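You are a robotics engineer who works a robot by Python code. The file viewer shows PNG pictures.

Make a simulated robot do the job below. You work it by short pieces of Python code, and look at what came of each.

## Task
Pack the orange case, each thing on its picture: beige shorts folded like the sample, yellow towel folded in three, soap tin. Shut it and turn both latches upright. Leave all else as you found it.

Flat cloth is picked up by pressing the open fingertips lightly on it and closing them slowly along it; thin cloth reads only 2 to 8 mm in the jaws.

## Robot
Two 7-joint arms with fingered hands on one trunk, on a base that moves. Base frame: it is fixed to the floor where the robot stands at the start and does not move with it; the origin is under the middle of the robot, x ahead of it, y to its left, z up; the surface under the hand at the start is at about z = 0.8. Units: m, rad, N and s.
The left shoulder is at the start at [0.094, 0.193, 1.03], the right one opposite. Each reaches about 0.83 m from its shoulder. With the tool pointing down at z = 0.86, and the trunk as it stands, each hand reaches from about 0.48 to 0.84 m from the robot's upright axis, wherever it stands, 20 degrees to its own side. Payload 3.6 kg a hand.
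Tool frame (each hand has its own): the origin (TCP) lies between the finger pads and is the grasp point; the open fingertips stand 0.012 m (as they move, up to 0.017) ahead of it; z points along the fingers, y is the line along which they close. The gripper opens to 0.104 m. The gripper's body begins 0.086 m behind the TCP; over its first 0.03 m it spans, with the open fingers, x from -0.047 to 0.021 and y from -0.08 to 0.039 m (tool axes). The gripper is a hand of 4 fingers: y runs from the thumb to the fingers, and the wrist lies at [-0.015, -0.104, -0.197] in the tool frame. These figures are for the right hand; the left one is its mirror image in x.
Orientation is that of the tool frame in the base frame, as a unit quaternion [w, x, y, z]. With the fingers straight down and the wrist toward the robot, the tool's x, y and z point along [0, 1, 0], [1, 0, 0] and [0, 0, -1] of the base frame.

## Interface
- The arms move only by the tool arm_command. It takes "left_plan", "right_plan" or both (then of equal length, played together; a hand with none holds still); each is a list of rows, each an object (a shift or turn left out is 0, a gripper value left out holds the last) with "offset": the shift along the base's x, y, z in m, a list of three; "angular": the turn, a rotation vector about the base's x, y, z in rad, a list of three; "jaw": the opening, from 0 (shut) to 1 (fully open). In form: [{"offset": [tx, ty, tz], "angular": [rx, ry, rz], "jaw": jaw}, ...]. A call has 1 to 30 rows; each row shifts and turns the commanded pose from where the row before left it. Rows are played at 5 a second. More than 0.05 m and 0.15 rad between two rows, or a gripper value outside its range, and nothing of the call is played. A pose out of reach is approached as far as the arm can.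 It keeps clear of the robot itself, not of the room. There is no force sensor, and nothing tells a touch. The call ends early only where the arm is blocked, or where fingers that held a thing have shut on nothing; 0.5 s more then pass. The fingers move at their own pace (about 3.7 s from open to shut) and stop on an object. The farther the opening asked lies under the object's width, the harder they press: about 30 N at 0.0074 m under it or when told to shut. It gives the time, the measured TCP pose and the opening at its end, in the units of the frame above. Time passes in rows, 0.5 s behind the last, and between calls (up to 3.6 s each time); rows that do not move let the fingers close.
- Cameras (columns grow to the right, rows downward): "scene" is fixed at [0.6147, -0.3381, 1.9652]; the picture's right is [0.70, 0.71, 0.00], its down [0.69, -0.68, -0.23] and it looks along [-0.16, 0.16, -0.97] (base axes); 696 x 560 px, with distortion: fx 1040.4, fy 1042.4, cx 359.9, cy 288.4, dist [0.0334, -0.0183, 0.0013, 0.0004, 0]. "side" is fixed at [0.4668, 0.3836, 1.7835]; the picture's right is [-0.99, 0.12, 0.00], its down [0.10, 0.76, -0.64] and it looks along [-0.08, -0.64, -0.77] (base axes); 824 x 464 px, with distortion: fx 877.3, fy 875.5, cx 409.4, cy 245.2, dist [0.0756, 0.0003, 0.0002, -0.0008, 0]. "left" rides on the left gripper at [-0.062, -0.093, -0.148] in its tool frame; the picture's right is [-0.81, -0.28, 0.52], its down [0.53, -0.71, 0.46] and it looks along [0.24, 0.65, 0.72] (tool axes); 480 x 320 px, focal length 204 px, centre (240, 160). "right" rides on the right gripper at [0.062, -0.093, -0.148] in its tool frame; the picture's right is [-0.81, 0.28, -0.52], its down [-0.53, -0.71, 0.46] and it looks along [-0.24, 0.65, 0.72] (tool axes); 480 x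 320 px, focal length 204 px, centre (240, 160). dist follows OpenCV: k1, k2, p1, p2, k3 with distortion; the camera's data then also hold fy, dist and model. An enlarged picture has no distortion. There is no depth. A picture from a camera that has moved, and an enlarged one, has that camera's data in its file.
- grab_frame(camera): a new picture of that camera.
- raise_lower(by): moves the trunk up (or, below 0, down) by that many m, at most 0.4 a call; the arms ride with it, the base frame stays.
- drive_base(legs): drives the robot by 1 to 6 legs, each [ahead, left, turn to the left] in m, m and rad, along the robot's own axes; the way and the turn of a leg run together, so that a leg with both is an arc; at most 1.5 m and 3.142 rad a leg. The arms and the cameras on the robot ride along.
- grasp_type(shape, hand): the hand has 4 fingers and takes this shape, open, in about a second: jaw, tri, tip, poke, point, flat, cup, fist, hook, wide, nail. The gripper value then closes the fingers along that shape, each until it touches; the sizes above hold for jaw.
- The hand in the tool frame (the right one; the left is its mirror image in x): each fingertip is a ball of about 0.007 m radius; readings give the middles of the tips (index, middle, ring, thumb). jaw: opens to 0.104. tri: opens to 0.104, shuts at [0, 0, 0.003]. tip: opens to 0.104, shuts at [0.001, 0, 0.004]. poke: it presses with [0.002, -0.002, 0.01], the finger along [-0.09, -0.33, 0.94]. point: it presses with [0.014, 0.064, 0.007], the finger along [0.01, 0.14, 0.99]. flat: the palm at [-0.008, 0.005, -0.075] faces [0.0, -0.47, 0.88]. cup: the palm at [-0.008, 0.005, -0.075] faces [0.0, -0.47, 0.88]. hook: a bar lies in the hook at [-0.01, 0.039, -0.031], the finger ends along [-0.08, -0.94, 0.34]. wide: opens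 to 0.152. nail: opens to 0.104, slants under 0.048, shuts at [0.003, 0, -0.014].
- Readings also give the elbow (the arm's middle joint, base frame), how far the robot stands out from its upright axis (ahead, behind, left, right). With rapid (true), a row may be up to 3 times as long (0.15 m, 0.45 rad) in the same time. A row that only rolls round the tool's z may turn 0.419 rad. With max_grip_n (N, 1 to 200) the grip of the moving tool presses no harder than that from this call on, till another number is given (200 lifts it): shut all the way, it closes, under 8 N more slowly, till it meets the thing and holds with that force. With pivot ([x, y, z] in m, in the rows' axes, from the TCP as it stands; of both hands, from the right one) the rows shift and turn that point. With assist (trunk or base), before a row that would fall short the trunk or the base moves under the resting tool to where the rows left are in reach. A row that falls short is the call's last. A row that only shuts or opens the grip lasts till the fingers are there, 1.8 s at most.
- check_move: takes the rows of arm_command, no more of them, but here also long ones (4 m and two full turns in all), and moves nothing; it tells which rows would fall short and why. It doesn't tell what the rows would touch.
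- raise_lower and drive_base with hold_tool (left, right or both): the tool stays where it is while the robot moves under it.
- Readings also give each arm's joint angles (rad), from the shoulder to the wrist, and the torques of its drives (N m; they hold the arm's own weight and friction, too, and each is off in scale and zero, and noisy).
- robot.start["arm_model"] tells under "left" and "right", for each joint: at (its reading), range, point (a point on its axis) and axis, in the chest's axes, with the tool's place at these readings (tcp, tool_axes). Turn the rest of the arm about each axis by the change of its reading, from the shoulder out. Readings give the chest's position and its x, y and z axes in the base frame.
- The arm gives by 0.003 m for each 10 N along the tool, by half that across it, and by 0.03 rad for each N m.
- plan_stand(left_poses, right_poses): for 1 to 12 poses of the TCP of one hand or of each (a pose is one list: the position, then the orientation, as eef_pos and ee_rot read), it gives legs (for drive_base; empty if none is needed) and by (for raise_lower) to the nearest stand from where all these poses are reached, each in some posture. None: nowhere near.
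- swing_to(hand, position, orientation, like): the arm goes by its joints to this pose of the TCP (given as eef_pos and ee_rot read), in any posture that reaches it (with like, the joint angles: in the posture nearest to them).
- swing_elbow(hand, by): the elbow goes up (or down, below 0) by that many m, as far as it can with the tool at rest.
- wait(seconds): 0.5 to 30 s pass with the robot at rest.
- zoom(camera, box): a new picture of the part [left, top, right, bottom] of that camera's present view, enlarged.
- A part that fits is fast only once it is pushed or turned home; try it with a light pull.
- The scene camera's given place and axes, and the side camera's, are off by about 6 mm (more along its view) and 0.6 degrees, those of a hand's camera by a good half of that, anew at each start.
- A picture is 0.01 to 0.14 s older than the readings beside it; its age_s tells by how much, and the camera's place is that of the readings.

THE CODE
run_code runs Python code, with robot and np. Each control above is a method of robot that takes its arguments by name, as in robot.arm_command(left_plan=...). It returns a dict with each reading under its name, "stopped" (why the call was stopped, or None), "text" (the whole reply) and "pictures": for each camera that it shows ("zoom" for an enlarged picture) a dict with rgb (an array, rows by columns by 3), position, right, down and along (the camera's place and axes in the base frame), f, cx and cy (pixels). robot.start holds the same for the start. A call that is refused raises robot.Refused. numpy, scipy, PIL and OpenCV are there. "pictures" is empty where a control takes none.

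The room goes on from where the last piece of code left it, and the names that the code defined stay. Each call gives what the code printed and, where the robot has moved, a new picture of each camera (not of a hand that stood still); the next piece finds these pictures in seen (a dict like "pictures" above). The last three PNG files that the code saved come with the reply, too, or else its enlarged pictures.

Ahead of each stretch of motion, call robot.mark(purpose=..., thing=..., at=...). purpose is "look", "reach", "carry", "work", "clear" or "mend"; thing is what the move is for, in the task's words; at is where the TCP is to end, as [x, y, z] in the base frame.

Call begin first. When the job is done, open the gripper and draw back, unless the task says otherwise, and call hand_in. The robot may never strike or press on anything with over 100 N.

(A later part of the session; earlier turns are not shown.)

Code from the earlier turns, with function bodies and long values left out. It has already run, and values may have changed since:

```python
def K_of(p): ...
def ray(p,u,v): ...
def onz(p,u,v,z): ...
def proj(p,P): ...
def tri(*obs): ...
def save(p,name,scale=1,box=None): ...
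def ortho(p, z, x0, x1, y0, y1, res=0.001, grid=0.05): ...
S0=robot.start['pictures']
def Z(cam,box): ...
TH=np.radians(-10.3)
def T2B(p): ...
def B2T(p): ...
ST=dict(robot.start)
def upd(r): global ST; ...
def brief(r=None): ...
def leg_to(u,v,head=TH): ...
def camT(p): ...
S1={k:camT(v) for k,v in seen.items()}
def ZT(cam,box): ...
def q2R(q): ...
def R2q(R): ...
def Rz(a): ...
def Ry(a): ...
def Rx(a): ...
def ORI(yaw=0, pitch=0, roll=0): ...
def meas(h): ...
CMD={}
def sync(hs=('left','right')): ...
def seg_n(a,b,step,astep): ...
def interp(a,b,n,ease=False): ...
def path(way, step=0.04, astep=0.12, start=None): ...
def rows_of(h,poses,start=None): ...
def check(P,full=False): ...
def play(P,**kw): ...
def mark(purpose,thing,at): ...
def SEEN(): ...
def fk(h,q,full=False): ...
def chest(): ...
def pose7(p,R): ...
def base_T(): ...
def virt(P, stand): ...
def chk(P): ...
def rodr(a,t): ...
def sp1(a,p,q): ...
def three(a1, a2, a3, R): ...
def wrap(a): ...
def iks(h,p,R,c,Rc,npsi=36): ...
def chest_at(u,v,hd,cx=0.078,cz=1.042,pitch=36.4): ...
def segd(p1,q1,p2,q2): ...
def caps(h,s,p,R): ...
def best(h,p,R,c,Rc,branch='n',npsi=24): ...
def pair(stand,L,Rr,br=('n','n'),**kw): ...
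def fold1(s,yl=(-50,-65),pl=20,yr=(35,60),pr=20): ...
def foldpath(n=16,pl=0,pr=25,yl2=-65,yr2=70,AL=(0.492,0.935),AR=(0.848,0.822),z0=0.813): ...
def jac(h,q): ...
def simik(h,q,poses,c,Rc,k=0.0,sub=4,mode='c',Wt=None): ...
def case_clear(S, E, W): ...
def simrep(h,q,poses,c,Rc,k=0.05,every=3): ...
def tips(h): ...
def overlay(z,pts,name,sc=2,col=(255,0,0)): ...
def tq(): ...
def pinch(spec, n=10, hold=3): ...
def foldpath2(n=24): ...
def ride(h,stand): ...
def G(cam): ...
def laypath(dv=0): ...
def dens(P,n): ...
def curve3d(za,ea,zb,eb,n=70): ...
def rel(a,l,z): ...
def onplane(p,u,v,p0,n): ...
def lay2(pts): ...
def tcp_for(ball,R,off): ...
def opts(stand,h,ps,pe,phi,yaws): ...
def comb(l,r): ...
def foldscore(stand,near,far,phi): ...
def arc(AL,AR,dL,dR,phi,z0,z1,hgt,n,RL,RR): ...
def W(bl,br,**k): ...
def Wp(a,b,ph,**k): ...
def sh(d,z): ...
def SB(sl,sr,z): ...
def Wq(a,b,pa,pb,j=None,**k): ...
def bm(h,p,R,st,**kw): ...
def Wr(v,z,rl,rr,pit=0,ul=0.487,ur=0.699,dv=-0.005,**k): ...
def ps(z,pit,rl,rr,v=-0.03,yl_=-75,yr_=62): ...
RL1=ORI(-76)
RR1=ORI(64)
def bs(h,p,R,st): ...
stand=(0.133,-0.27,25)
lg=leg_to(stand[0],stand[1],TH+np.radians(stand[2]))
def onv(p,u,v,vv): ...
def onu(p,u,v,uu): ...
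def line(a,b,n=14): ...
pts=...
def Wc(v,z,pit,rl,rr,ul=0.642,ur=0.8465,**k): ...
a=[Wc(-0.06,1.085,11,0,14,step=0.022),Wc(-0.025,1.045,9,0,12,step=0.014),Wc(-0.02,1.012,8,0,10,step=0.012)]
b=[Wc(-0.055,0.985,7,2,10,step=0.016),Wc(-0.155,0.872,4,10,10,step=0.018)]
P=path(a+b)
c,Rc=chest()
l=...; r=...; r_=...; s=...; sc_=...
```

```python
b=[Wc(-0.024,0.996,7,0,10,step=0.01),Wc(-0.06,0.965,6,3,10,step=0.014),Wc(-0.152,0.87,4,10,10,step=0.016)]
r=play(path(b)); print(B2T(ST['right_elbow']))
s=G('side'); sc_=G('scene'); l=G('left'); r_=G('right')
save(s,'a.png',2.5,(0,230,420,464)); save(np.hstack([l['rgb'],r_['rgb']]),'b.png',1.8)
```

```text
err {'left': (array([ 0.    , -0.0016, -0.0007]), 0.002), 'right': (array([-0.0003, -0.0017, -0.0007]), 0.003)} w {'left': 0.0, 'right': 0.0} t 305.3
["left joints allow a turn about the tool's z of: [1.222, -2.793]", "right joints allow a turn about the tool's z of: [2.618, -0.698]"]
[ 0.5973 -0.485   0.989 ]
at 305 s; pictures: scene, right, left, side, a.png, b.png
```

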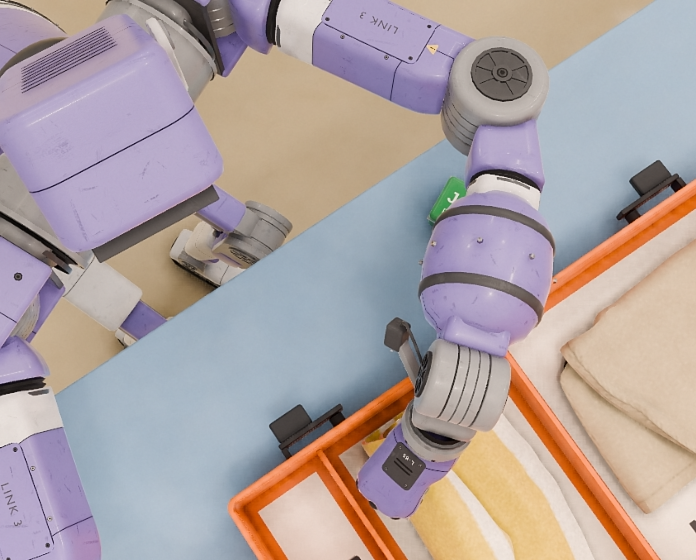

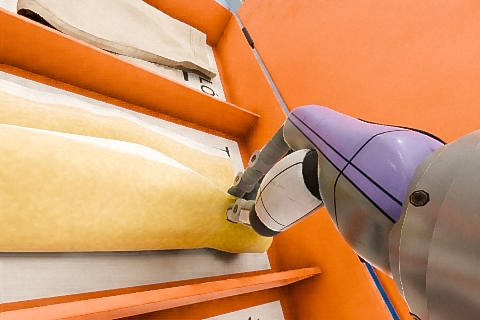

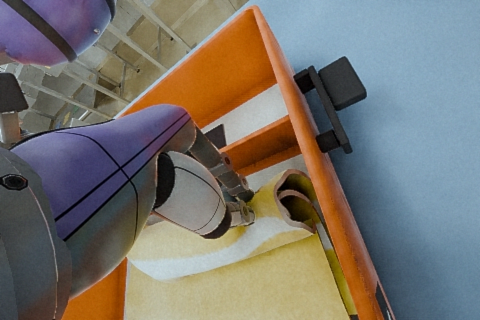

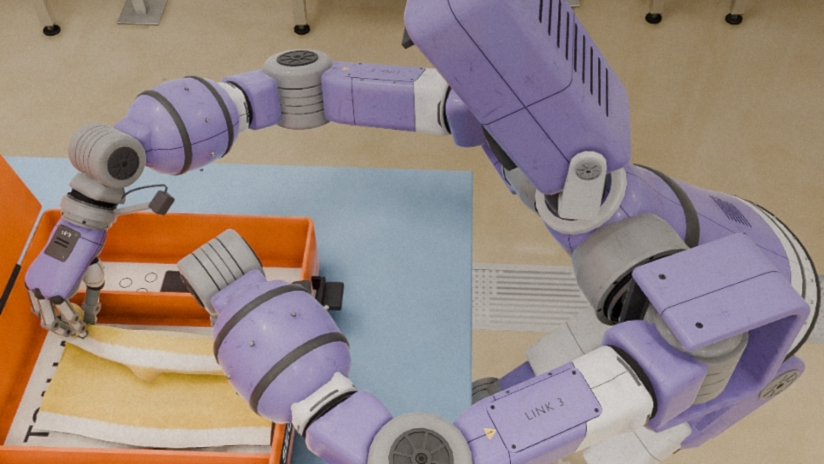

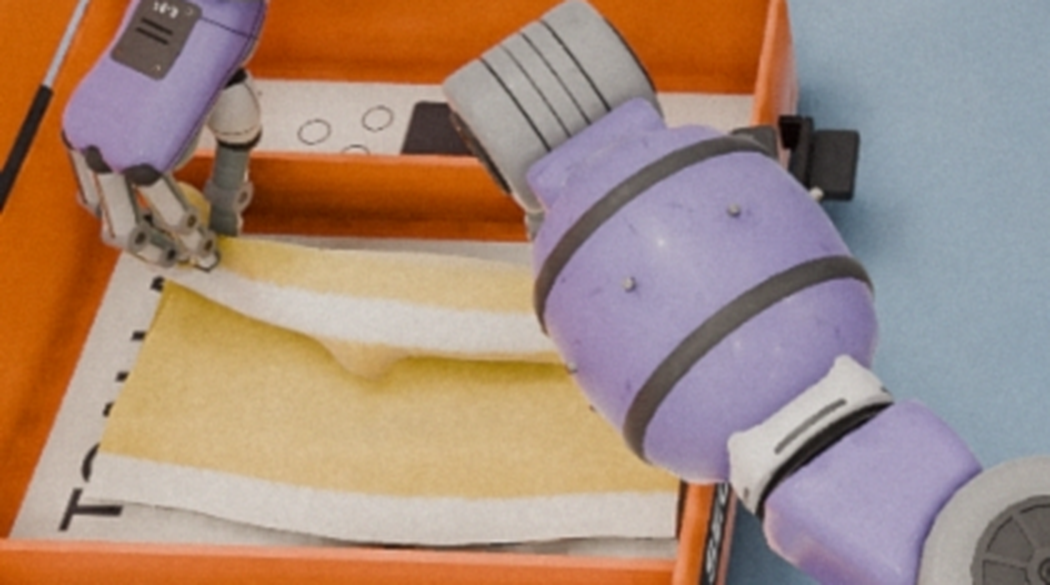

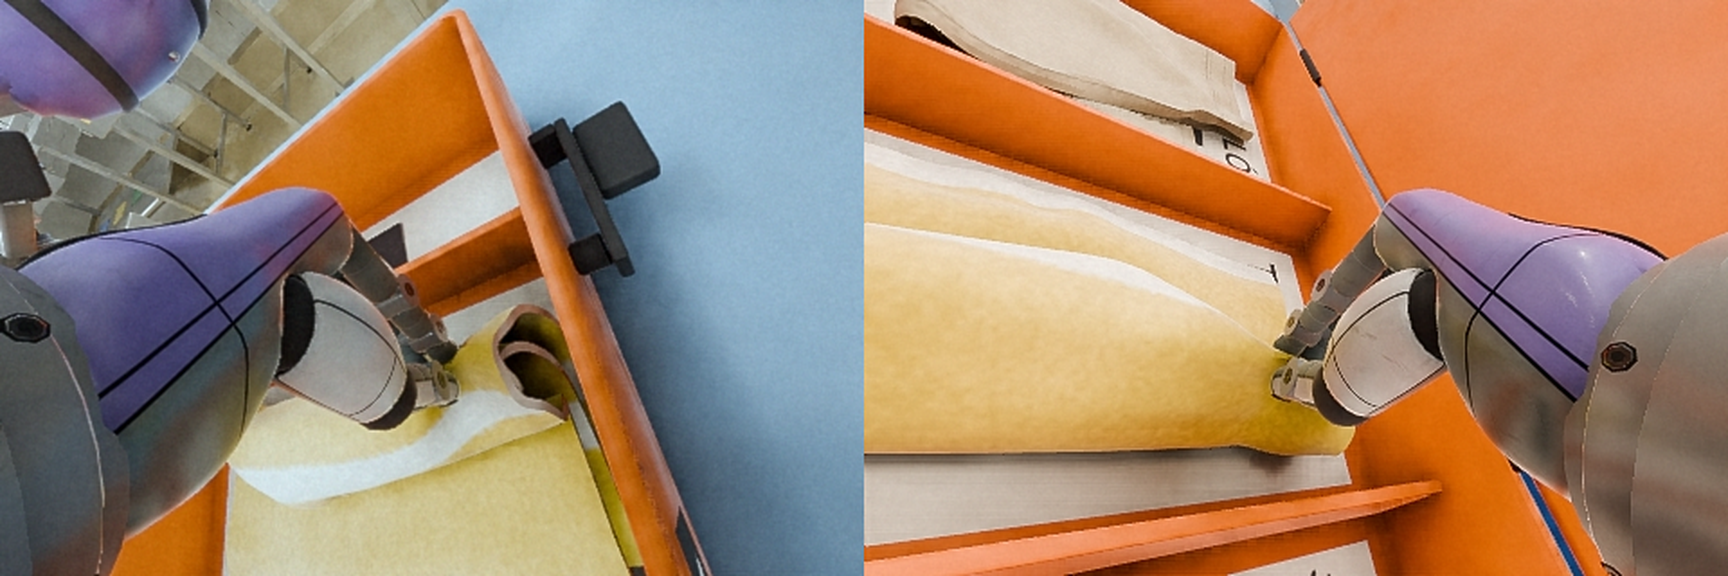

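```python
b=[Wc(-0.178,0.867,4,13,13,step=0.01)]
r=play(path(b))
w=Wc(-0.174,0.873,4,13,13); w2=Wc(-0.170,0.905,4,10,10)
for x in (w,w2):
    for h in('left','right'): x[h]=x[h][:2]+(0.27,)
w['n']=6; w2['n']=3
mark('clear','yellow towel',w2['right'][0])
r=play(path([w,w2])); tq()
s=G('side'); sc_=G('scene'); l=G('left'); r_=G('right')
save(s,'a.png',2.5,(0,230,420,464)); save(np.hstack([l['rgb'],r_['rgb']]),'b.png',1.8)
```

```text
err {'left': (array([ 0.0007, -0.0011, -0.0007]), 0.004), 'right': (array([ 0.0002, -0.0011, -0.0006]), 0.005)} w {'left': 0.0, 'right': 0.0} t 306.5
["left joints allow a turn about the tool's z of: [1.047, -2.443]", "right joints allow a turn about the tool's z of: [2.793, -0.873]"]
err {'left': (array([ 0.0002, -0.0012, -0.0002]), 0.004), 'right': (array([ 0.0001, -0.0014, -0.0007]), 0.004)} w {'left': 0.0294, 'right': 0.0294} t 308.9
["left joints allow a turn about the tool's z of: [1.047, -2.618]", "right joints allow a turn about the tool's z of: [2.618, -0.873]"]
tqL [16.51, 0.77, 6.7, -0.57, 0.26, 0.47, 0.01] tqR [16.5, 1.36, 7.4, 1.1, 0.27, 0.62, 0.06]
tipsL [[-0.0061, 0.0209, 0.0038], [0.0114, 0.0203, 0.0042], [0.0273, 0.0216, -0.0002], [0.0003, -0.0219, 0.0032]]
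tipsR [[0.006, 0.0204, 0.0039], [-0.0108, 0.0221, 0.0043], [-0.0273, 0.0215, -0.0003], [0.0, -0.0222, 0.0028]]
at 309 s; pictures: scene, right, left, side, a.png, b.png
```

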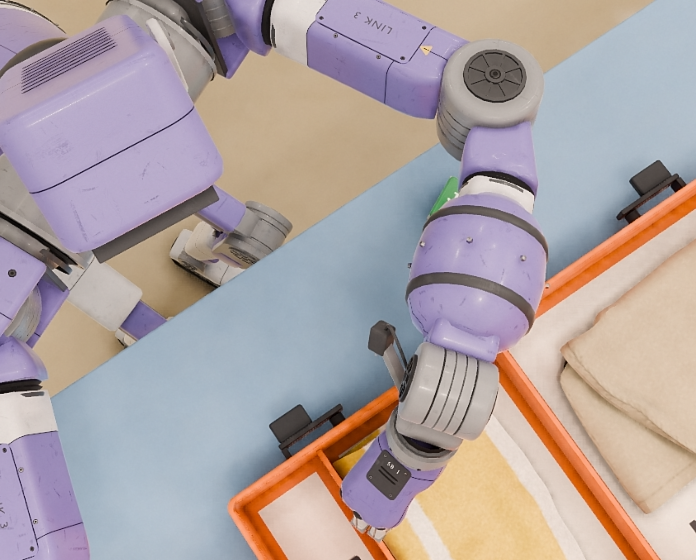

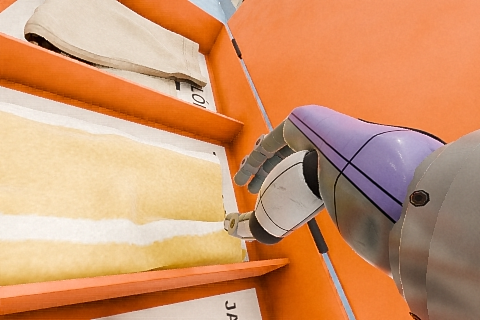

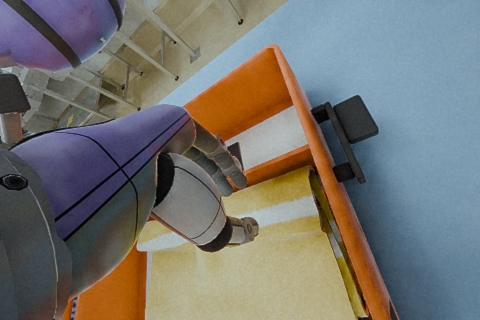

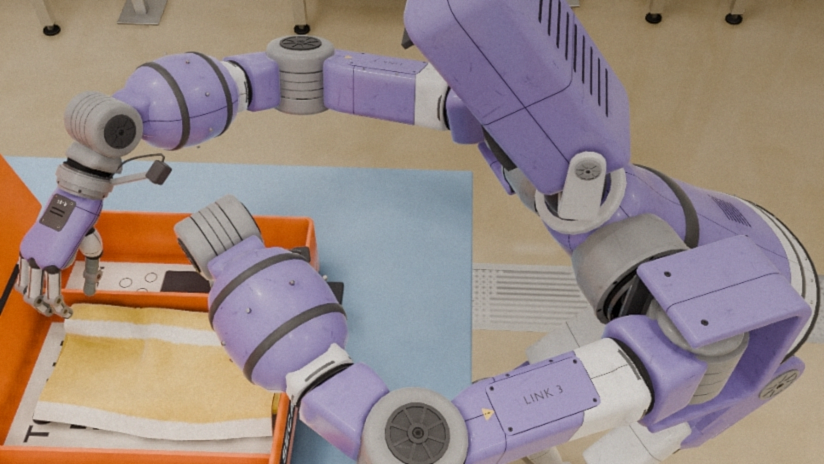

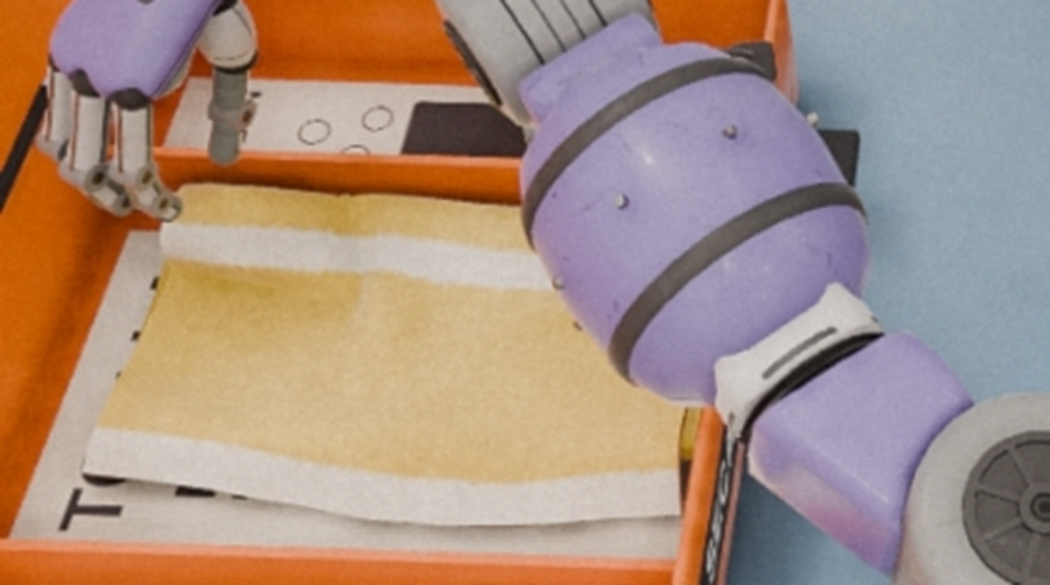

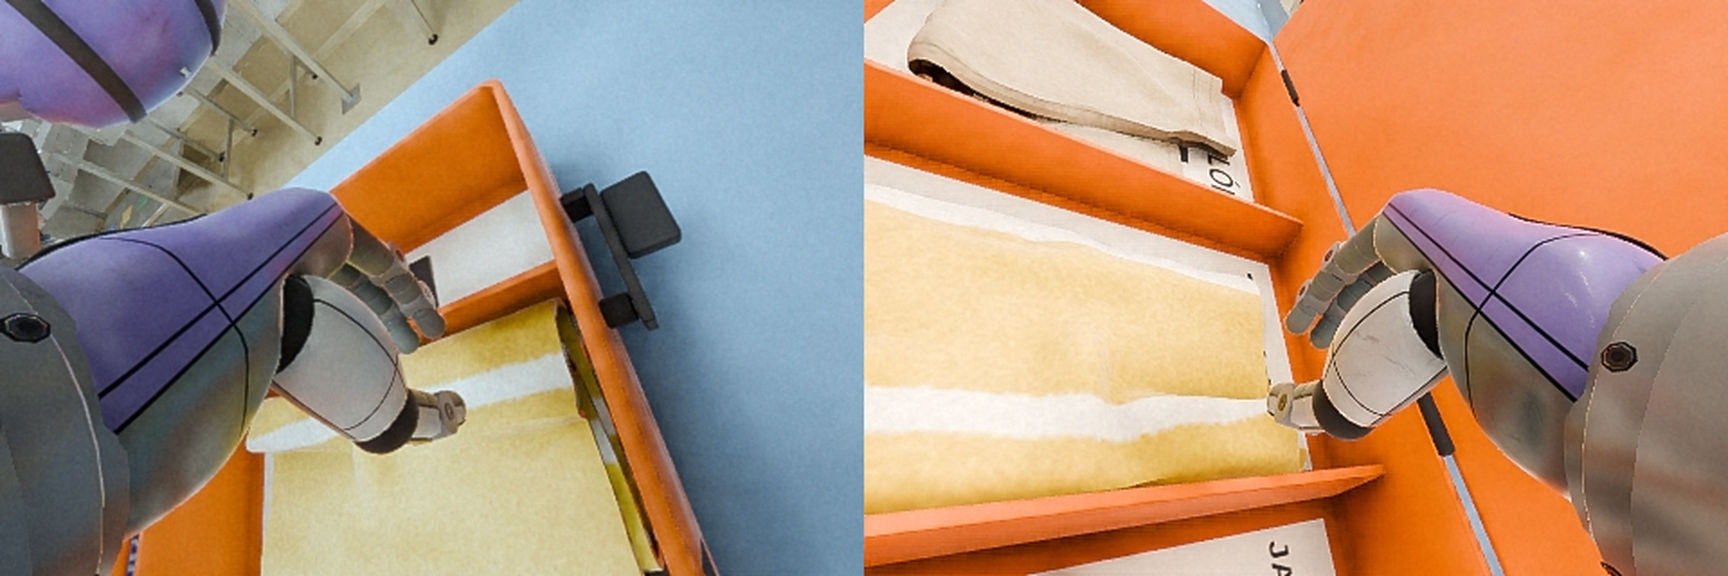

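```python
print(S0.keys())
s0=camT(S0['scene']); sd0=camT(S0['side'])
o1=ortho(s0,0.83,0.36,0.54,0.0,0.18,0.0003,0.02)
o2=ortho(s0,0.808,0.56,0.78,-0.36,-0.14,0.0004,0.02); o3=ortho(sd0,0.808,0.56,0.94,-0.36,-0.14,0.0006,0.02)
save(o1,'a.png'); save(o2,'b.png'); save(o3,'c.png')
for k in ['S1','S2','S3','S4','S5','S6','S7','S8','S9','S10','S11','S12','S13','S15','S16']:
    d=globals()[k]
    for cam in d:
        if cam in('left','right'):
            uv=proj(d[cam],[[0.445,0.085,0.82]])[0]; dist=np.linalg.norm(np.array(d[cam]['position'])-[0.445,0.085,0.82])
            if 0<uv[0]<480 and 0<uv[1]<320: print(k,cam,uv.round(0),round(dist,2))
```

```text
dict_keys(['scene', 'right', 'left', 'side'])
S1 right [270. 224.] 0.51
S6 left [298.  15.] 0.45
S8 left [437.  18.] 0.54
Traceback (most recent call last):
  File "code143", line 8, in <module>
    for cam in d:
               ^
TypeError: 'NoneType' object is not iterable
at 309 s; pictures: a.png, b.png, c.png
```

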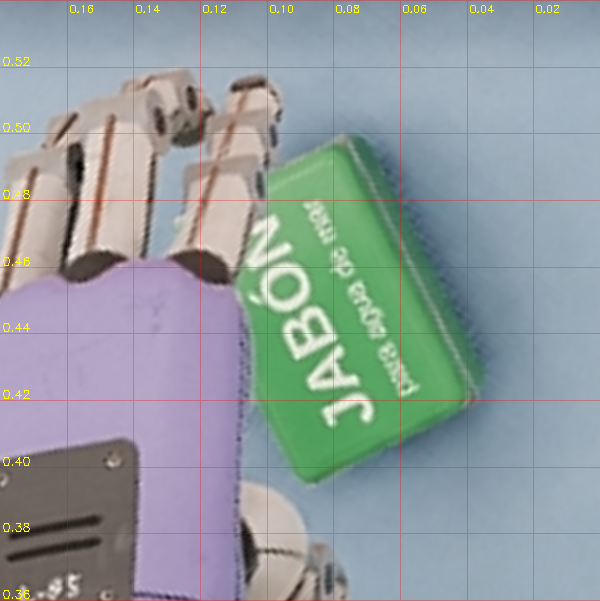

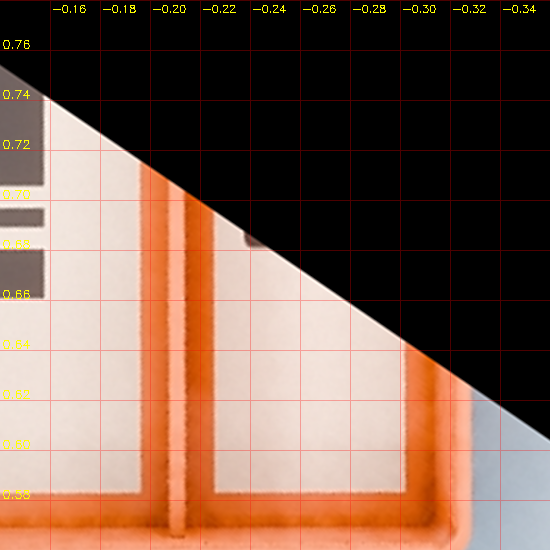

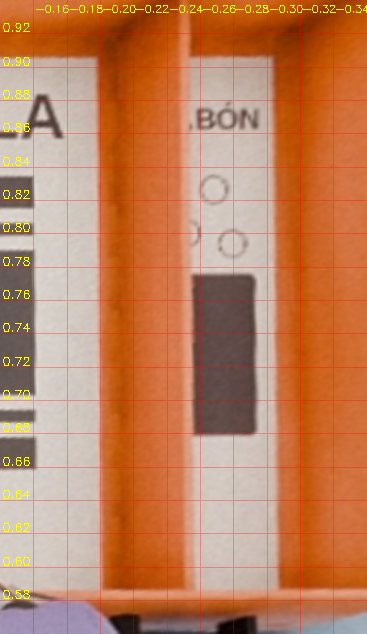

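```python
st=base_T(); print(st)
for h in('left','right'):
    print(h,'pick',[(pit,bs(h,(0.447,0.083,0.822),ORI(26,pit),st)) for pit in(-15,0,15)],'above',bs(h,(0.447,0.083,0.9),ORI(26),st),'place',[(pit,bs(h,(0.728,-0.265,0.83),ORI(0,pit),st)) for pit in(0,15)],bs(h,(0.728,-0.265,0.96),ORI(0),st))
    print(h,'pick short',[(y,bs(h,(0.447,0.083,0.822),ORI(y),st)) for y in(-64,116)])
# handle and lid from the pictures at hand
save(ZT('right',[200,0,480,200]),'a.png')
r1=camT(S1['right']) if 'dist' in S1['right'] and False else S1['right']
save(r1,'b.png',2)
```

```text
(np.float64(0.1304206873592078), np.float64(-0.26688127380682175), np.float64(25.254198452914487))
left pick [(-15, 0.18), (0, -1), (15, -1)] above 0.02 place [(0, 0.15), (15, 0.24)] 0.13
left pick short [(-64, 0.49), (116, 0.01)]
right pick [(-15, 0.27), (0, 0.25), (15, 0.14)] above 0.26 place [(0, 0.4), (15, 0.24)] 0.26
right pick short [(-64, -1), (116, 0.54)]
at 309 s; pictures: a.png, b.png
```

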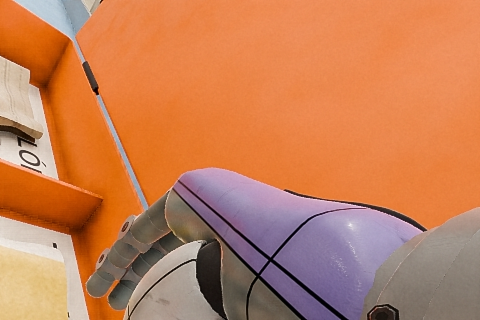

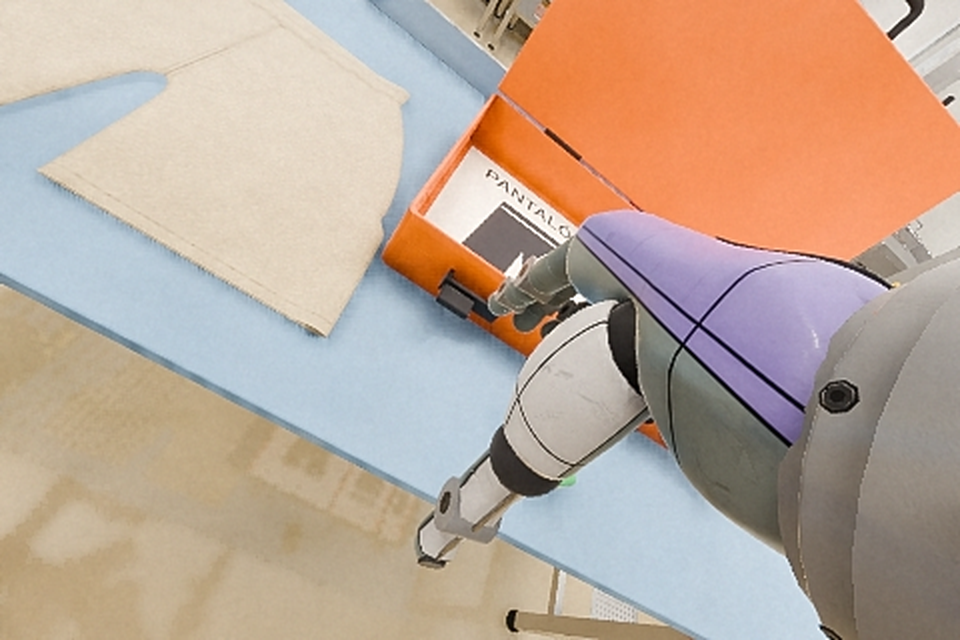

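```python
res=[]
for h in('left','right'):
  for u0 in(-0.1,-0.03,0.04,0.1,0.14):
    for v0 in(-0.45,-0.35,-0.27,-0.15,-0.05,0.05,0.15):
      for hd in(-35,-20,0,12,25,35):
        st=(u0,v0,hd)
        a=bs(h,(0.447,0.083,0.822),ORI(26,0),st)
        if a<0.3: continue
        b=min(bs(h,(0.728,-0.265,0.83),ORI(0,0),st),bs(h,(0.728,-0.265,0.95),ORI(0,0),st))
        res.append((min(a,b),h,st,a,b))
res.sort(key=lambda x:-x[0])
for x in res[:25]: print(x)
c_,Rc_=chest()
for h,p,R in(('left',(0.728,-0.265,0.83),ORI(0)),('right',(0.728,-0.265,0.83),ORI(0)),('right',(0.447,0.083,0.822),ORI(26))):
    for s in best(h,np.array(p),R,c_,Rc_)[:2]: print(h,s['q'].round(2),round(s['mg'],2),{k:np.round(v,2) for k,v in s.items() if k not in('q','mg')})
```

```text
(0.64, 'left', (-0.1, -0.45, -35), 0.65, 0.64)
(0.64, 'left', (-0.1, -0.45, -20), 0.68, 0.64)
(0.63, 'left', (-0.03, -0.45, 0), 0.71, 0.63)
(0.6, 'left', (-0.1, -0.35, -35), 0.6, 0.61)
(0.59, 'left', (-0.03, -0.45, -20), 0.59, 0.62)
(0.57, 'left', (-0.1, -0.35, -20), 0.57, 0.63)
(0.57, 'left', (0.04, -0.45, 12), 0.57, 0.59)
(0.57, 'right', (-0.1, -0.15, 25), 0.57, 0.64)
(0.57, 'right', (-0.1, -0.15, 35), 0.57, 0.57)
(0.56, 'right', (-0.03, -0.05, 0), 0.56, 0.65)
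(0.55, 'right', (-0.1, -0.27, 35), 0.57, 0.55)
(0.52, 'left', (0.04, -0.45, 0), 0.52, 0.61)
(0.51, 'left', (0.04, -0.45, -20), 0.56, 0.51)
(0.51, 'left', (0.1, -0.45, 25), 0.52, 0.51)
(0.51, 'right', (-0.03, -0.15, 12), 0.51, 0.62)
(0.5, 'left', (-0.03, -0.45, -35), 0.63, 0.5)
(0.47, 'right', (-0.1, -0.27, 25), 0.47, 0.67)
(0.47, 'right', (-0.03, -0.15, 25), 0.47, 0.49)
(0.46, 'right', (-0.1, -0.35, 35), 0.46, 0.59)
(0.45, 'right', (-0.1, -0.05, 25), 0.45, 0.66)
(0.44, 'right', (-0.03, -0.27, 25), 0.44, 0.5)
(0.43, 'right', (-0.03, -0.05, 12), 0.43, 0.63)
(0.43, 'right', (0.04, -0.15, 12), 0.43, 0.52)
(0.42, 'left', (-0.03, -0.35, -35), 0.42, 0.47)
(0.42, 'left', (-0.03, -0.35, 0), 0.42, 0.6)
left [ 2.14 -0.24 -1.51  1.21  0.92 -1.29  1.09] 0.16 {'E': array([ 0.45, -0.02,  1.01]), 'W': array([ 0.62, -0.25,  1.03]), 'S': array([ 0.14, -0.05,  1.03])}
left [ 2.29 -0.25 -1.69  1.21  1.1  -1.16  1.17] 0.15 {'E': array([ 0.45, -0.02,  1.05]), 'W': array([ 0.62, -0.25,  1.03]), 'S': array([ 0.14, -0.05,  1.03])}
right [ 2.57  1.04 -2.03  2.12  1.   -1.34  1.61] 0.4 {'E': array([ 0.56, -0.56,  1.09]), 'W': array([ 0.62, -0.28,  1.03]), 'S': array([ 0.3 , -0.4 ,  1.03])}
right [ 2.13  1.08 -1.5   2.12  0.9  -1.53  1.48] 0.4 {'E': array([ 0.57, -0.56,  1.02]), 'W': array([ 0.62, -0.28,  1.03]), 'S': array([ 0.3 , -0.4 ,  1.03])}
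right [ 2.32 -0.17 -1.7   1.76  1.05 -1.63  1.93] 0.23 {'E': array([ 0.54, -0.2 ,  1.06]), 'W': array([0.36, 0.02, 1.02]), 'S': array([ 0.3 , -0.4 ,  1.03])}
right [ 2.12 -0.16 -1.55  1.76  0.87 -1.8   1.8 ] 0.2 {'E': array([ 0.54, -0.2 ,  1.01]), 'W': array([0.36, 0.02, 1.02]), 'S': array([ 0.3 , -0.4 ,  1.03])}
at 309 s; pictures: none, as the robot has not moved
```

```python
stand=(-0.07,-0.12,20)
st=stand
print(bs('right',(0.447,0.083,0.822),ORI(26),st),bs('right',(0.447,0.083,0.95),ORI(26),st),bs('right',(0.728,-0.26,0.83),ORI(0),st),bs('right',(0.728,-0.26,0.96),ORI(0),st))
tgt={'right':[(np.array([0.447,0.083,0.97]),ORI(26),1.0)],'left':[(np.array([0.31,0.42,1.0]),ORI(10),0.27)]}
V=virt(tgt,stand); print(V['right'][0][0],V['left'][0][0])
pl,Rl_=CMD['left']; pr,Rr_=CMD['right']
way=[dict(left=(pl+[-0.03,0.04,0.075],Rl_,None),right=(pr+[-0.04,0.0,0.075],Rr_,None),step=0.035),
     dict(left=([0.52,0.16,1.01],ORI(-35),None),right=([0.70,-0.12,1.0],ORI(45),1.0),step=0.045,astep=0.14),
     dict(left=V['left'][0],right=V['right'][0],step=0.045,astep=0.14)]
P=path(way); print(len(P['left'])); r=check(P)
c,Rc=chest()
oR=simrep('right',np.array(ST['right_joint angles']),P['right'],c,Rc,every=3); oL=simrep('left',np.array(ST['left_joint angles']),P['left'],c,Rc,every=3)
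print([round(float(np.linalg.norm(a[0]-b[0])),2) for a,b in zip(P['left'],P['right'])])
```

```text
0.56 0.39 0.88 0.61
[ 0.6267 -0.0174  0.97  ] [0.4594 0.3056 1.    ]
17
every row is in reach
left fingertips at the last pose, as now bent (base frame): [[0.528, 0.213, 0.996], [0.527, 0.23, 0.996], [0.525, 0.246, 1.0], [0.485, 0.215, 0.997]]
right fingertips at the last pose, as now bent (base frame): [[0.631, -0.117, 0.966], [0.638, -0.133, 0.966], [0.643, -0.148, 0.97], [0.593, -0.138, 0.967]]
r 0 E [ 0.595 -0.5    1.015] W [ 0.787 -0.303  1.104] clear 0.113 mg 0.90 [ 2.07  0.85 -1.11  1.36  1.59 -1.09 -0.22]
r 3 E [ 0.594 -0.506  1.039] W [ 0.742 -0.289  1.161] clear 0.140 mg 0.79 [ 2.17  0.87 -1.11  1.53  1.53 -1.2   0.02]
r 6 E [ 0.597 -0.492  1.054] W [ 0.688 -0.248  1.18 ] clear 0.140 mg 0.67 [ 2.24  0.82 -1.15  1.69  1.4  -1.33  0.38]
r 9 E [ 0.603 -0.463  1.072] W [ 0.637 -0.205  1.197] clear 0.138 mg 0.50 [ 2.32  0.72 -1.19  1.78  1.34 -1.51  0.68]
r 12 E [ 0.609 -0.422  1.076] W [ 0.597 -0.154  1.184] clear 0.124 mg 0.44 [ 2.33  0.59 -1.23  1.82  1.24 -1.57  0.93]
r 15 E [ 0.608 -0.372  1.08 ] W [ 0.558 -0.102  1.172] clear 0.112 mg 0.37 [ 2.34  0.43 -1.28  1.8   1.16 -1.64  1.16]
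r 16 E [ 0.605 -0.354  1.081] W [ 0.545 -0.084  1.167] clear 0.110 mg 0.34 [ 2.34  0.37 -1.3   1.79  1.14 -1.67  1.23]
right min clear 0.110 min margin 0.34
l 0 E [0.406 0.107 1.068] W [ 0.608 -0.087  1.141] clear 0.136 mg 0.59 [ 2.3   0.18 -1.34  1.47  1.77 -1.34 -0.5 ]
l 3 E [0.365 0.159 1.084] W [ 0.567 -0.016  1.194] clear 0.176 mg 0.58 [ 2.35  0.39 -1.25  1.6   1.84 -1.43 -0.43]
l 6 E [0.275 0.229 1.07 ] W [0.505 0.112 1.2  ] clear 0.214 mg 0.56 [ 2.31  0.76 -1.17  1.72  1.87 -1.45 -0.33]
l 9 E [0.195 0.257 1.06 ] W [0.443 0.232 1.207] clear 0.249 mg 0.51 [ 2.28  1.03 -1.11  1.65  1.9  -1.49 -0.34]
l 12 E [0.146 0.263 1.056] W [0.396 0.261 1.203] clear 0.270 mg 0.55 [ 2.28  1.19 -1.11  1.71  1.75 -1.45 -0.1 ]
l 15 E [0.113 0.262 1.053] W [0.363 0.285 1.199] clear 0.286 mg 0.56 [ 2.27  1.29 -1.11  1.72  1.58 -1.45  0.14]
l 16 E [0.106 0.262 1.052] W [0.355 0.293 1.197] clear 0.290 mg 0.55 [ 2.27  1.32 -1.11  1.71  1.52 -1.46  0.22]
left min clear 0.136 min margin 0.51
[0.2, 0.2, 0.2, 0.21, 0.22, 0.24, 0.26, 0.28, 0.31, 0.33, 0.34, 0.34, 0.35, 0.35, 0.36, 0.36, 0.37]
at 309 s; pictures: scene, side
```

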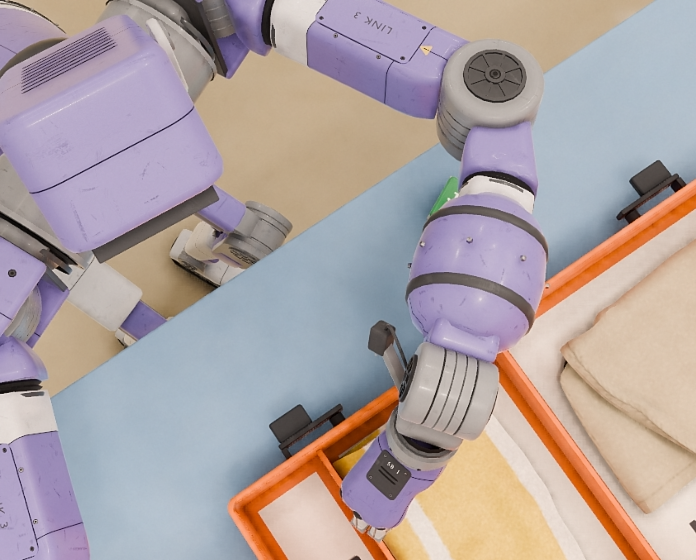

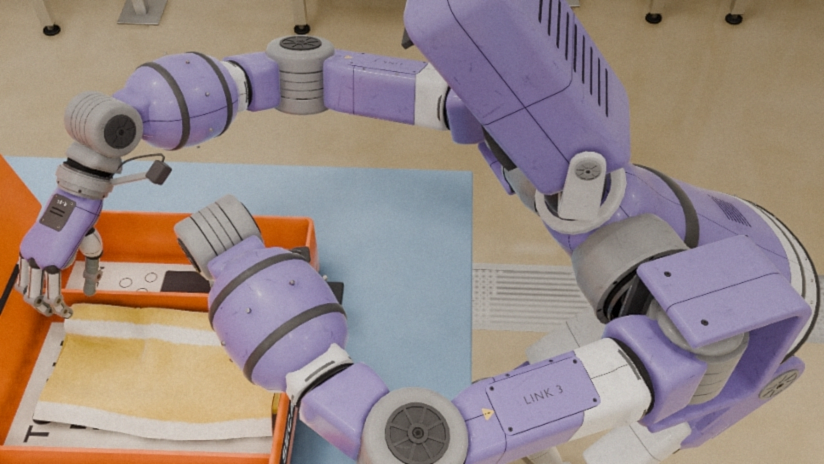

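```python
mark('reach','soap tin',[0.447,0.083,0.822])
r=play(P)
s=G('side'); sc_=G('scene'); l=G('left'); r_=G('right')
save(ZT('side',[0,250,340,464]),'a.png'); save(np.hstack([l['rgb'],r_['rgb']]),'b.png',1.8)
o=ortho(s,0.822,0.55,0.95,-0.34,0.04,0.0006,0.02); save(o,'c.png')
S20=dict(side=s,scene=sc_,left=l,right=r_)
```

```text
err {'left': (array([ 0.0004, -0.0013,  0.0001]), 0.008), 'right': (array([ 0.0003, -0.0015, -0.0004]), 0.002)} w {'left': 0.0294, 'right': 0.0983} t 312.8
["left joints allow a turn about the tool's z of: [1.571, -2.443]", "right joints allow a turn about the tool's z of: [1.92, -2.443]"]
at 313 s; pictures: scene, right, left, side, a.png, b.png, c.png
```

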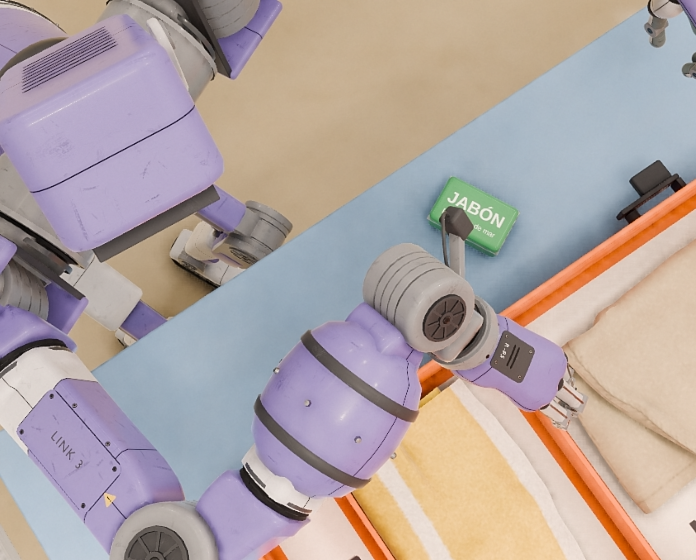

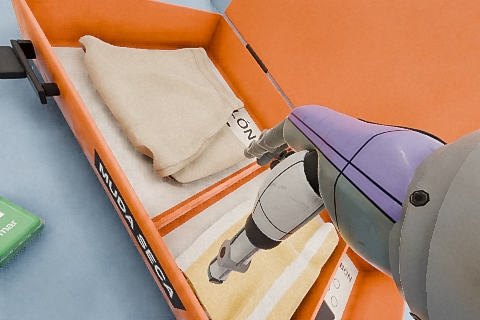

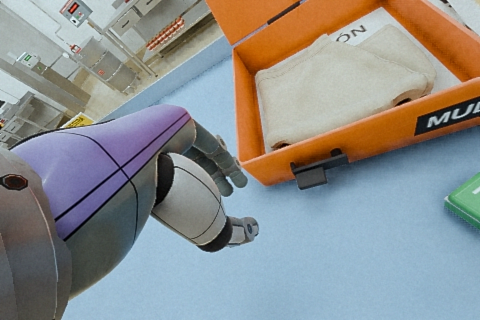

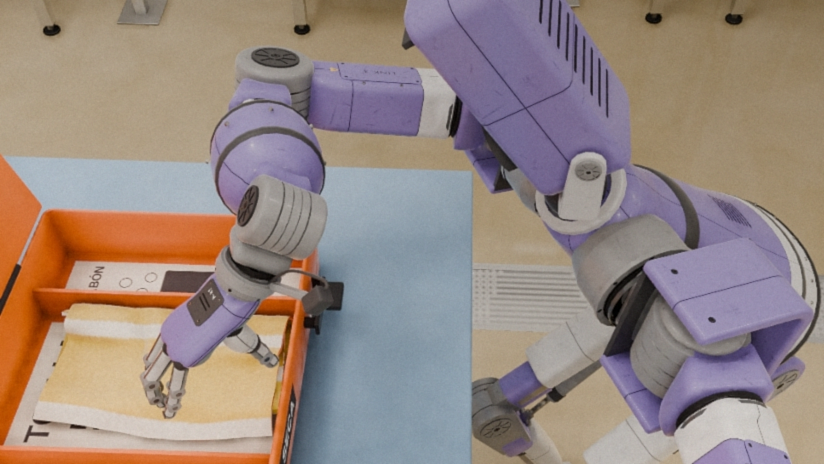

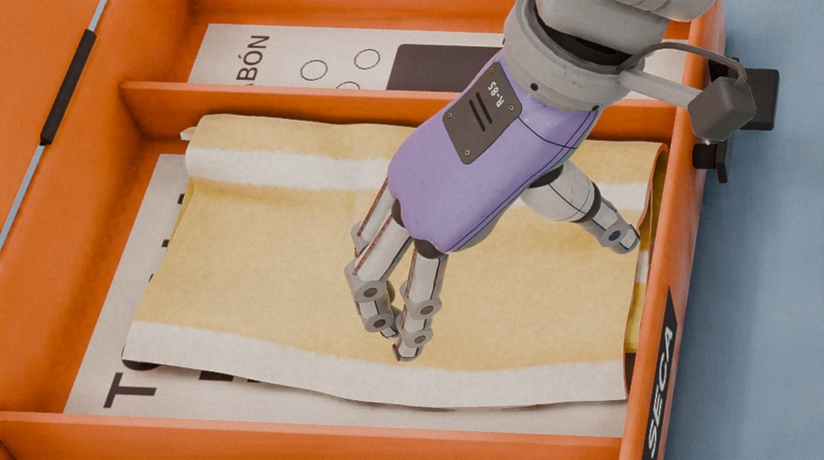

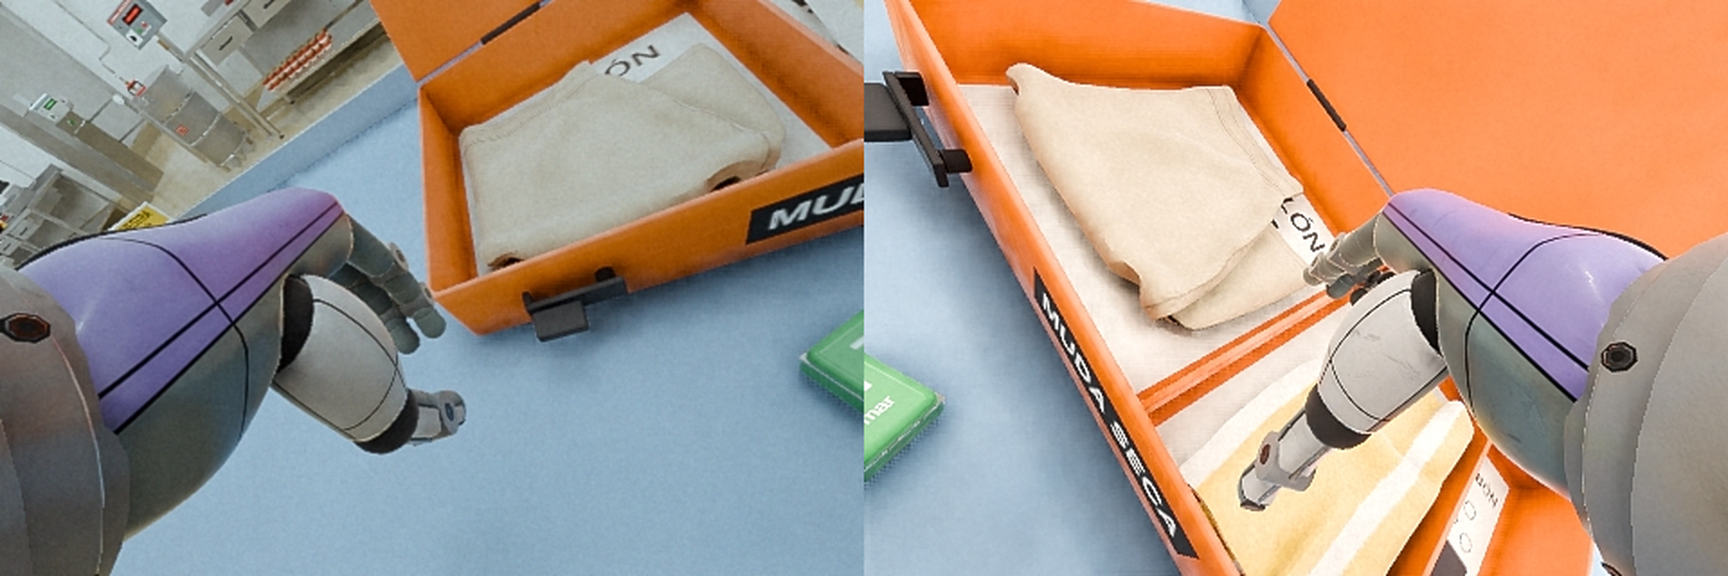

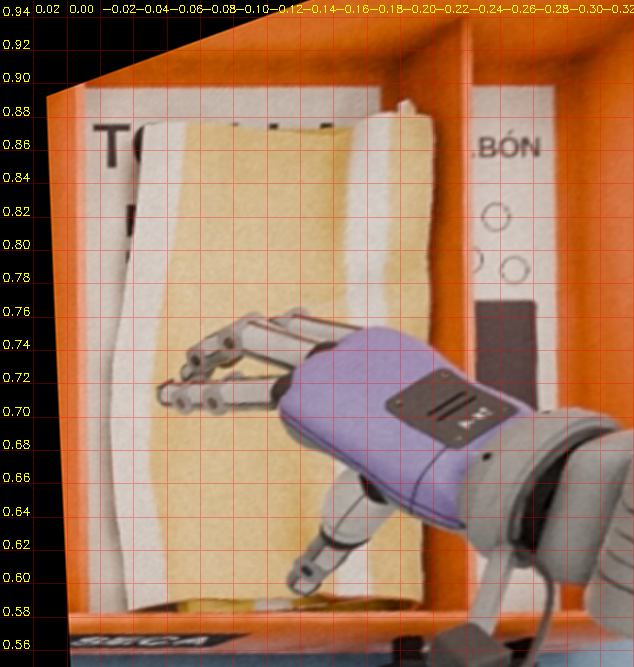

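```python
za=ZT('side',[235,300,325,450]); zb=ZT('side',[15,285,125,440])
save(za,'a.png'); save(zb,'b.png')
print(za['rgb'].shape)
o=np.hstack([ortho(za,0.812,0.56,0.64,-0.24,0.02,0.0003,0.02)]); o2=ortho(zb,0.815,0.83,0.92,-0.24,0.02,0.0003,0.02)
save(np.vstack([o2,o]),'c.png')
```

```text
(460, 824, 3)
at 313 s; pictures: a.png, b.png, c.png
```

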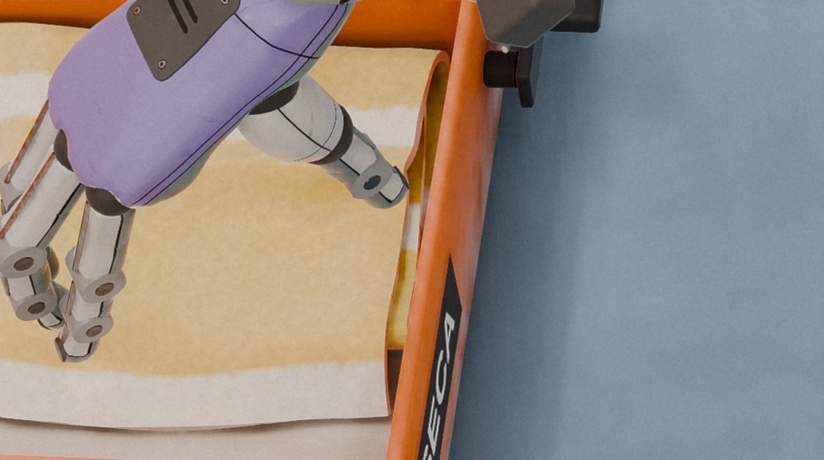

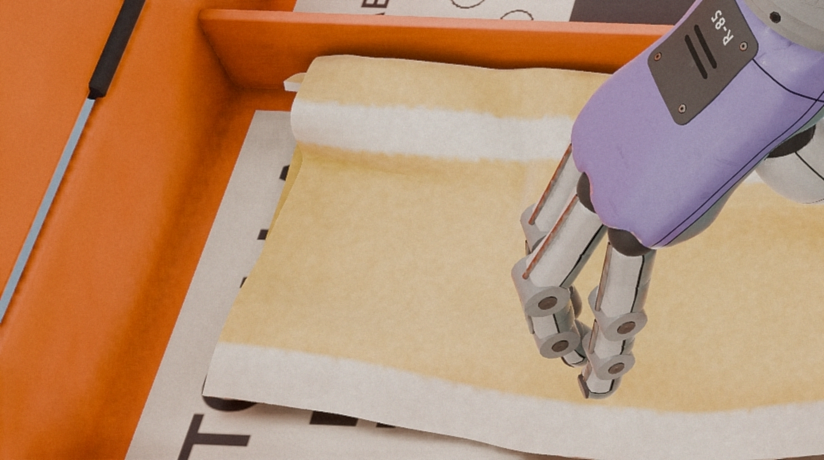

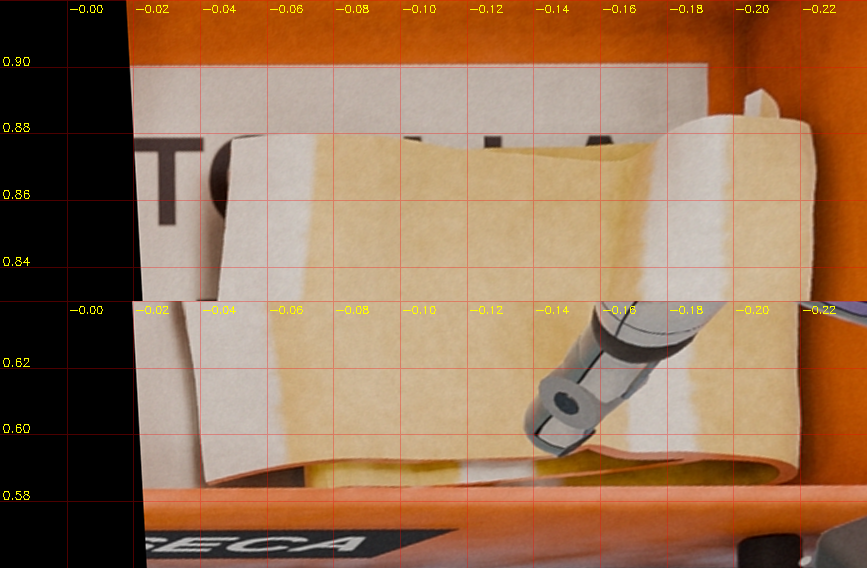

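```python
lg=leg_to(stand[0],stand[1],TH+np.radians(stand[2]))
r=upd(robot.drive_base(legs=[lg])); sync(); print(r['stopped'], base_T()); print(CMD['left'][0],CMD['right'][0])
s=G('side'); sc_=G('scene'); l=G('left'); r_=G('right')
S21=dict(side=s,scene=sc_,left=l,right=r_)
save(np.hstack([l['rgb'],r_['rgb']]),'b.png',1.8)
o1=ortho(r_,0.83,0.36,0.54,0.0,0.18,0.0003,0.02); o2=ortho(S20['scene'],0.83,0.36,0.54,0.0,0.18,0.0003,0.02); save(np.hstack([o1,o2]),'c.png')
save(ZT('scene',[330,330,620,560]),'a.png')
```

```text
None (np.float64(-0.06512429353076757), np.float64(-0.11814832369576143), np.float64(19.581916281119337))
[0.3138 0.4204 1.    ] [0.4502 0.0835 0.97  ]
at 315 s; pictures: scene, right, left, side, b.png, c.png, a.png
```

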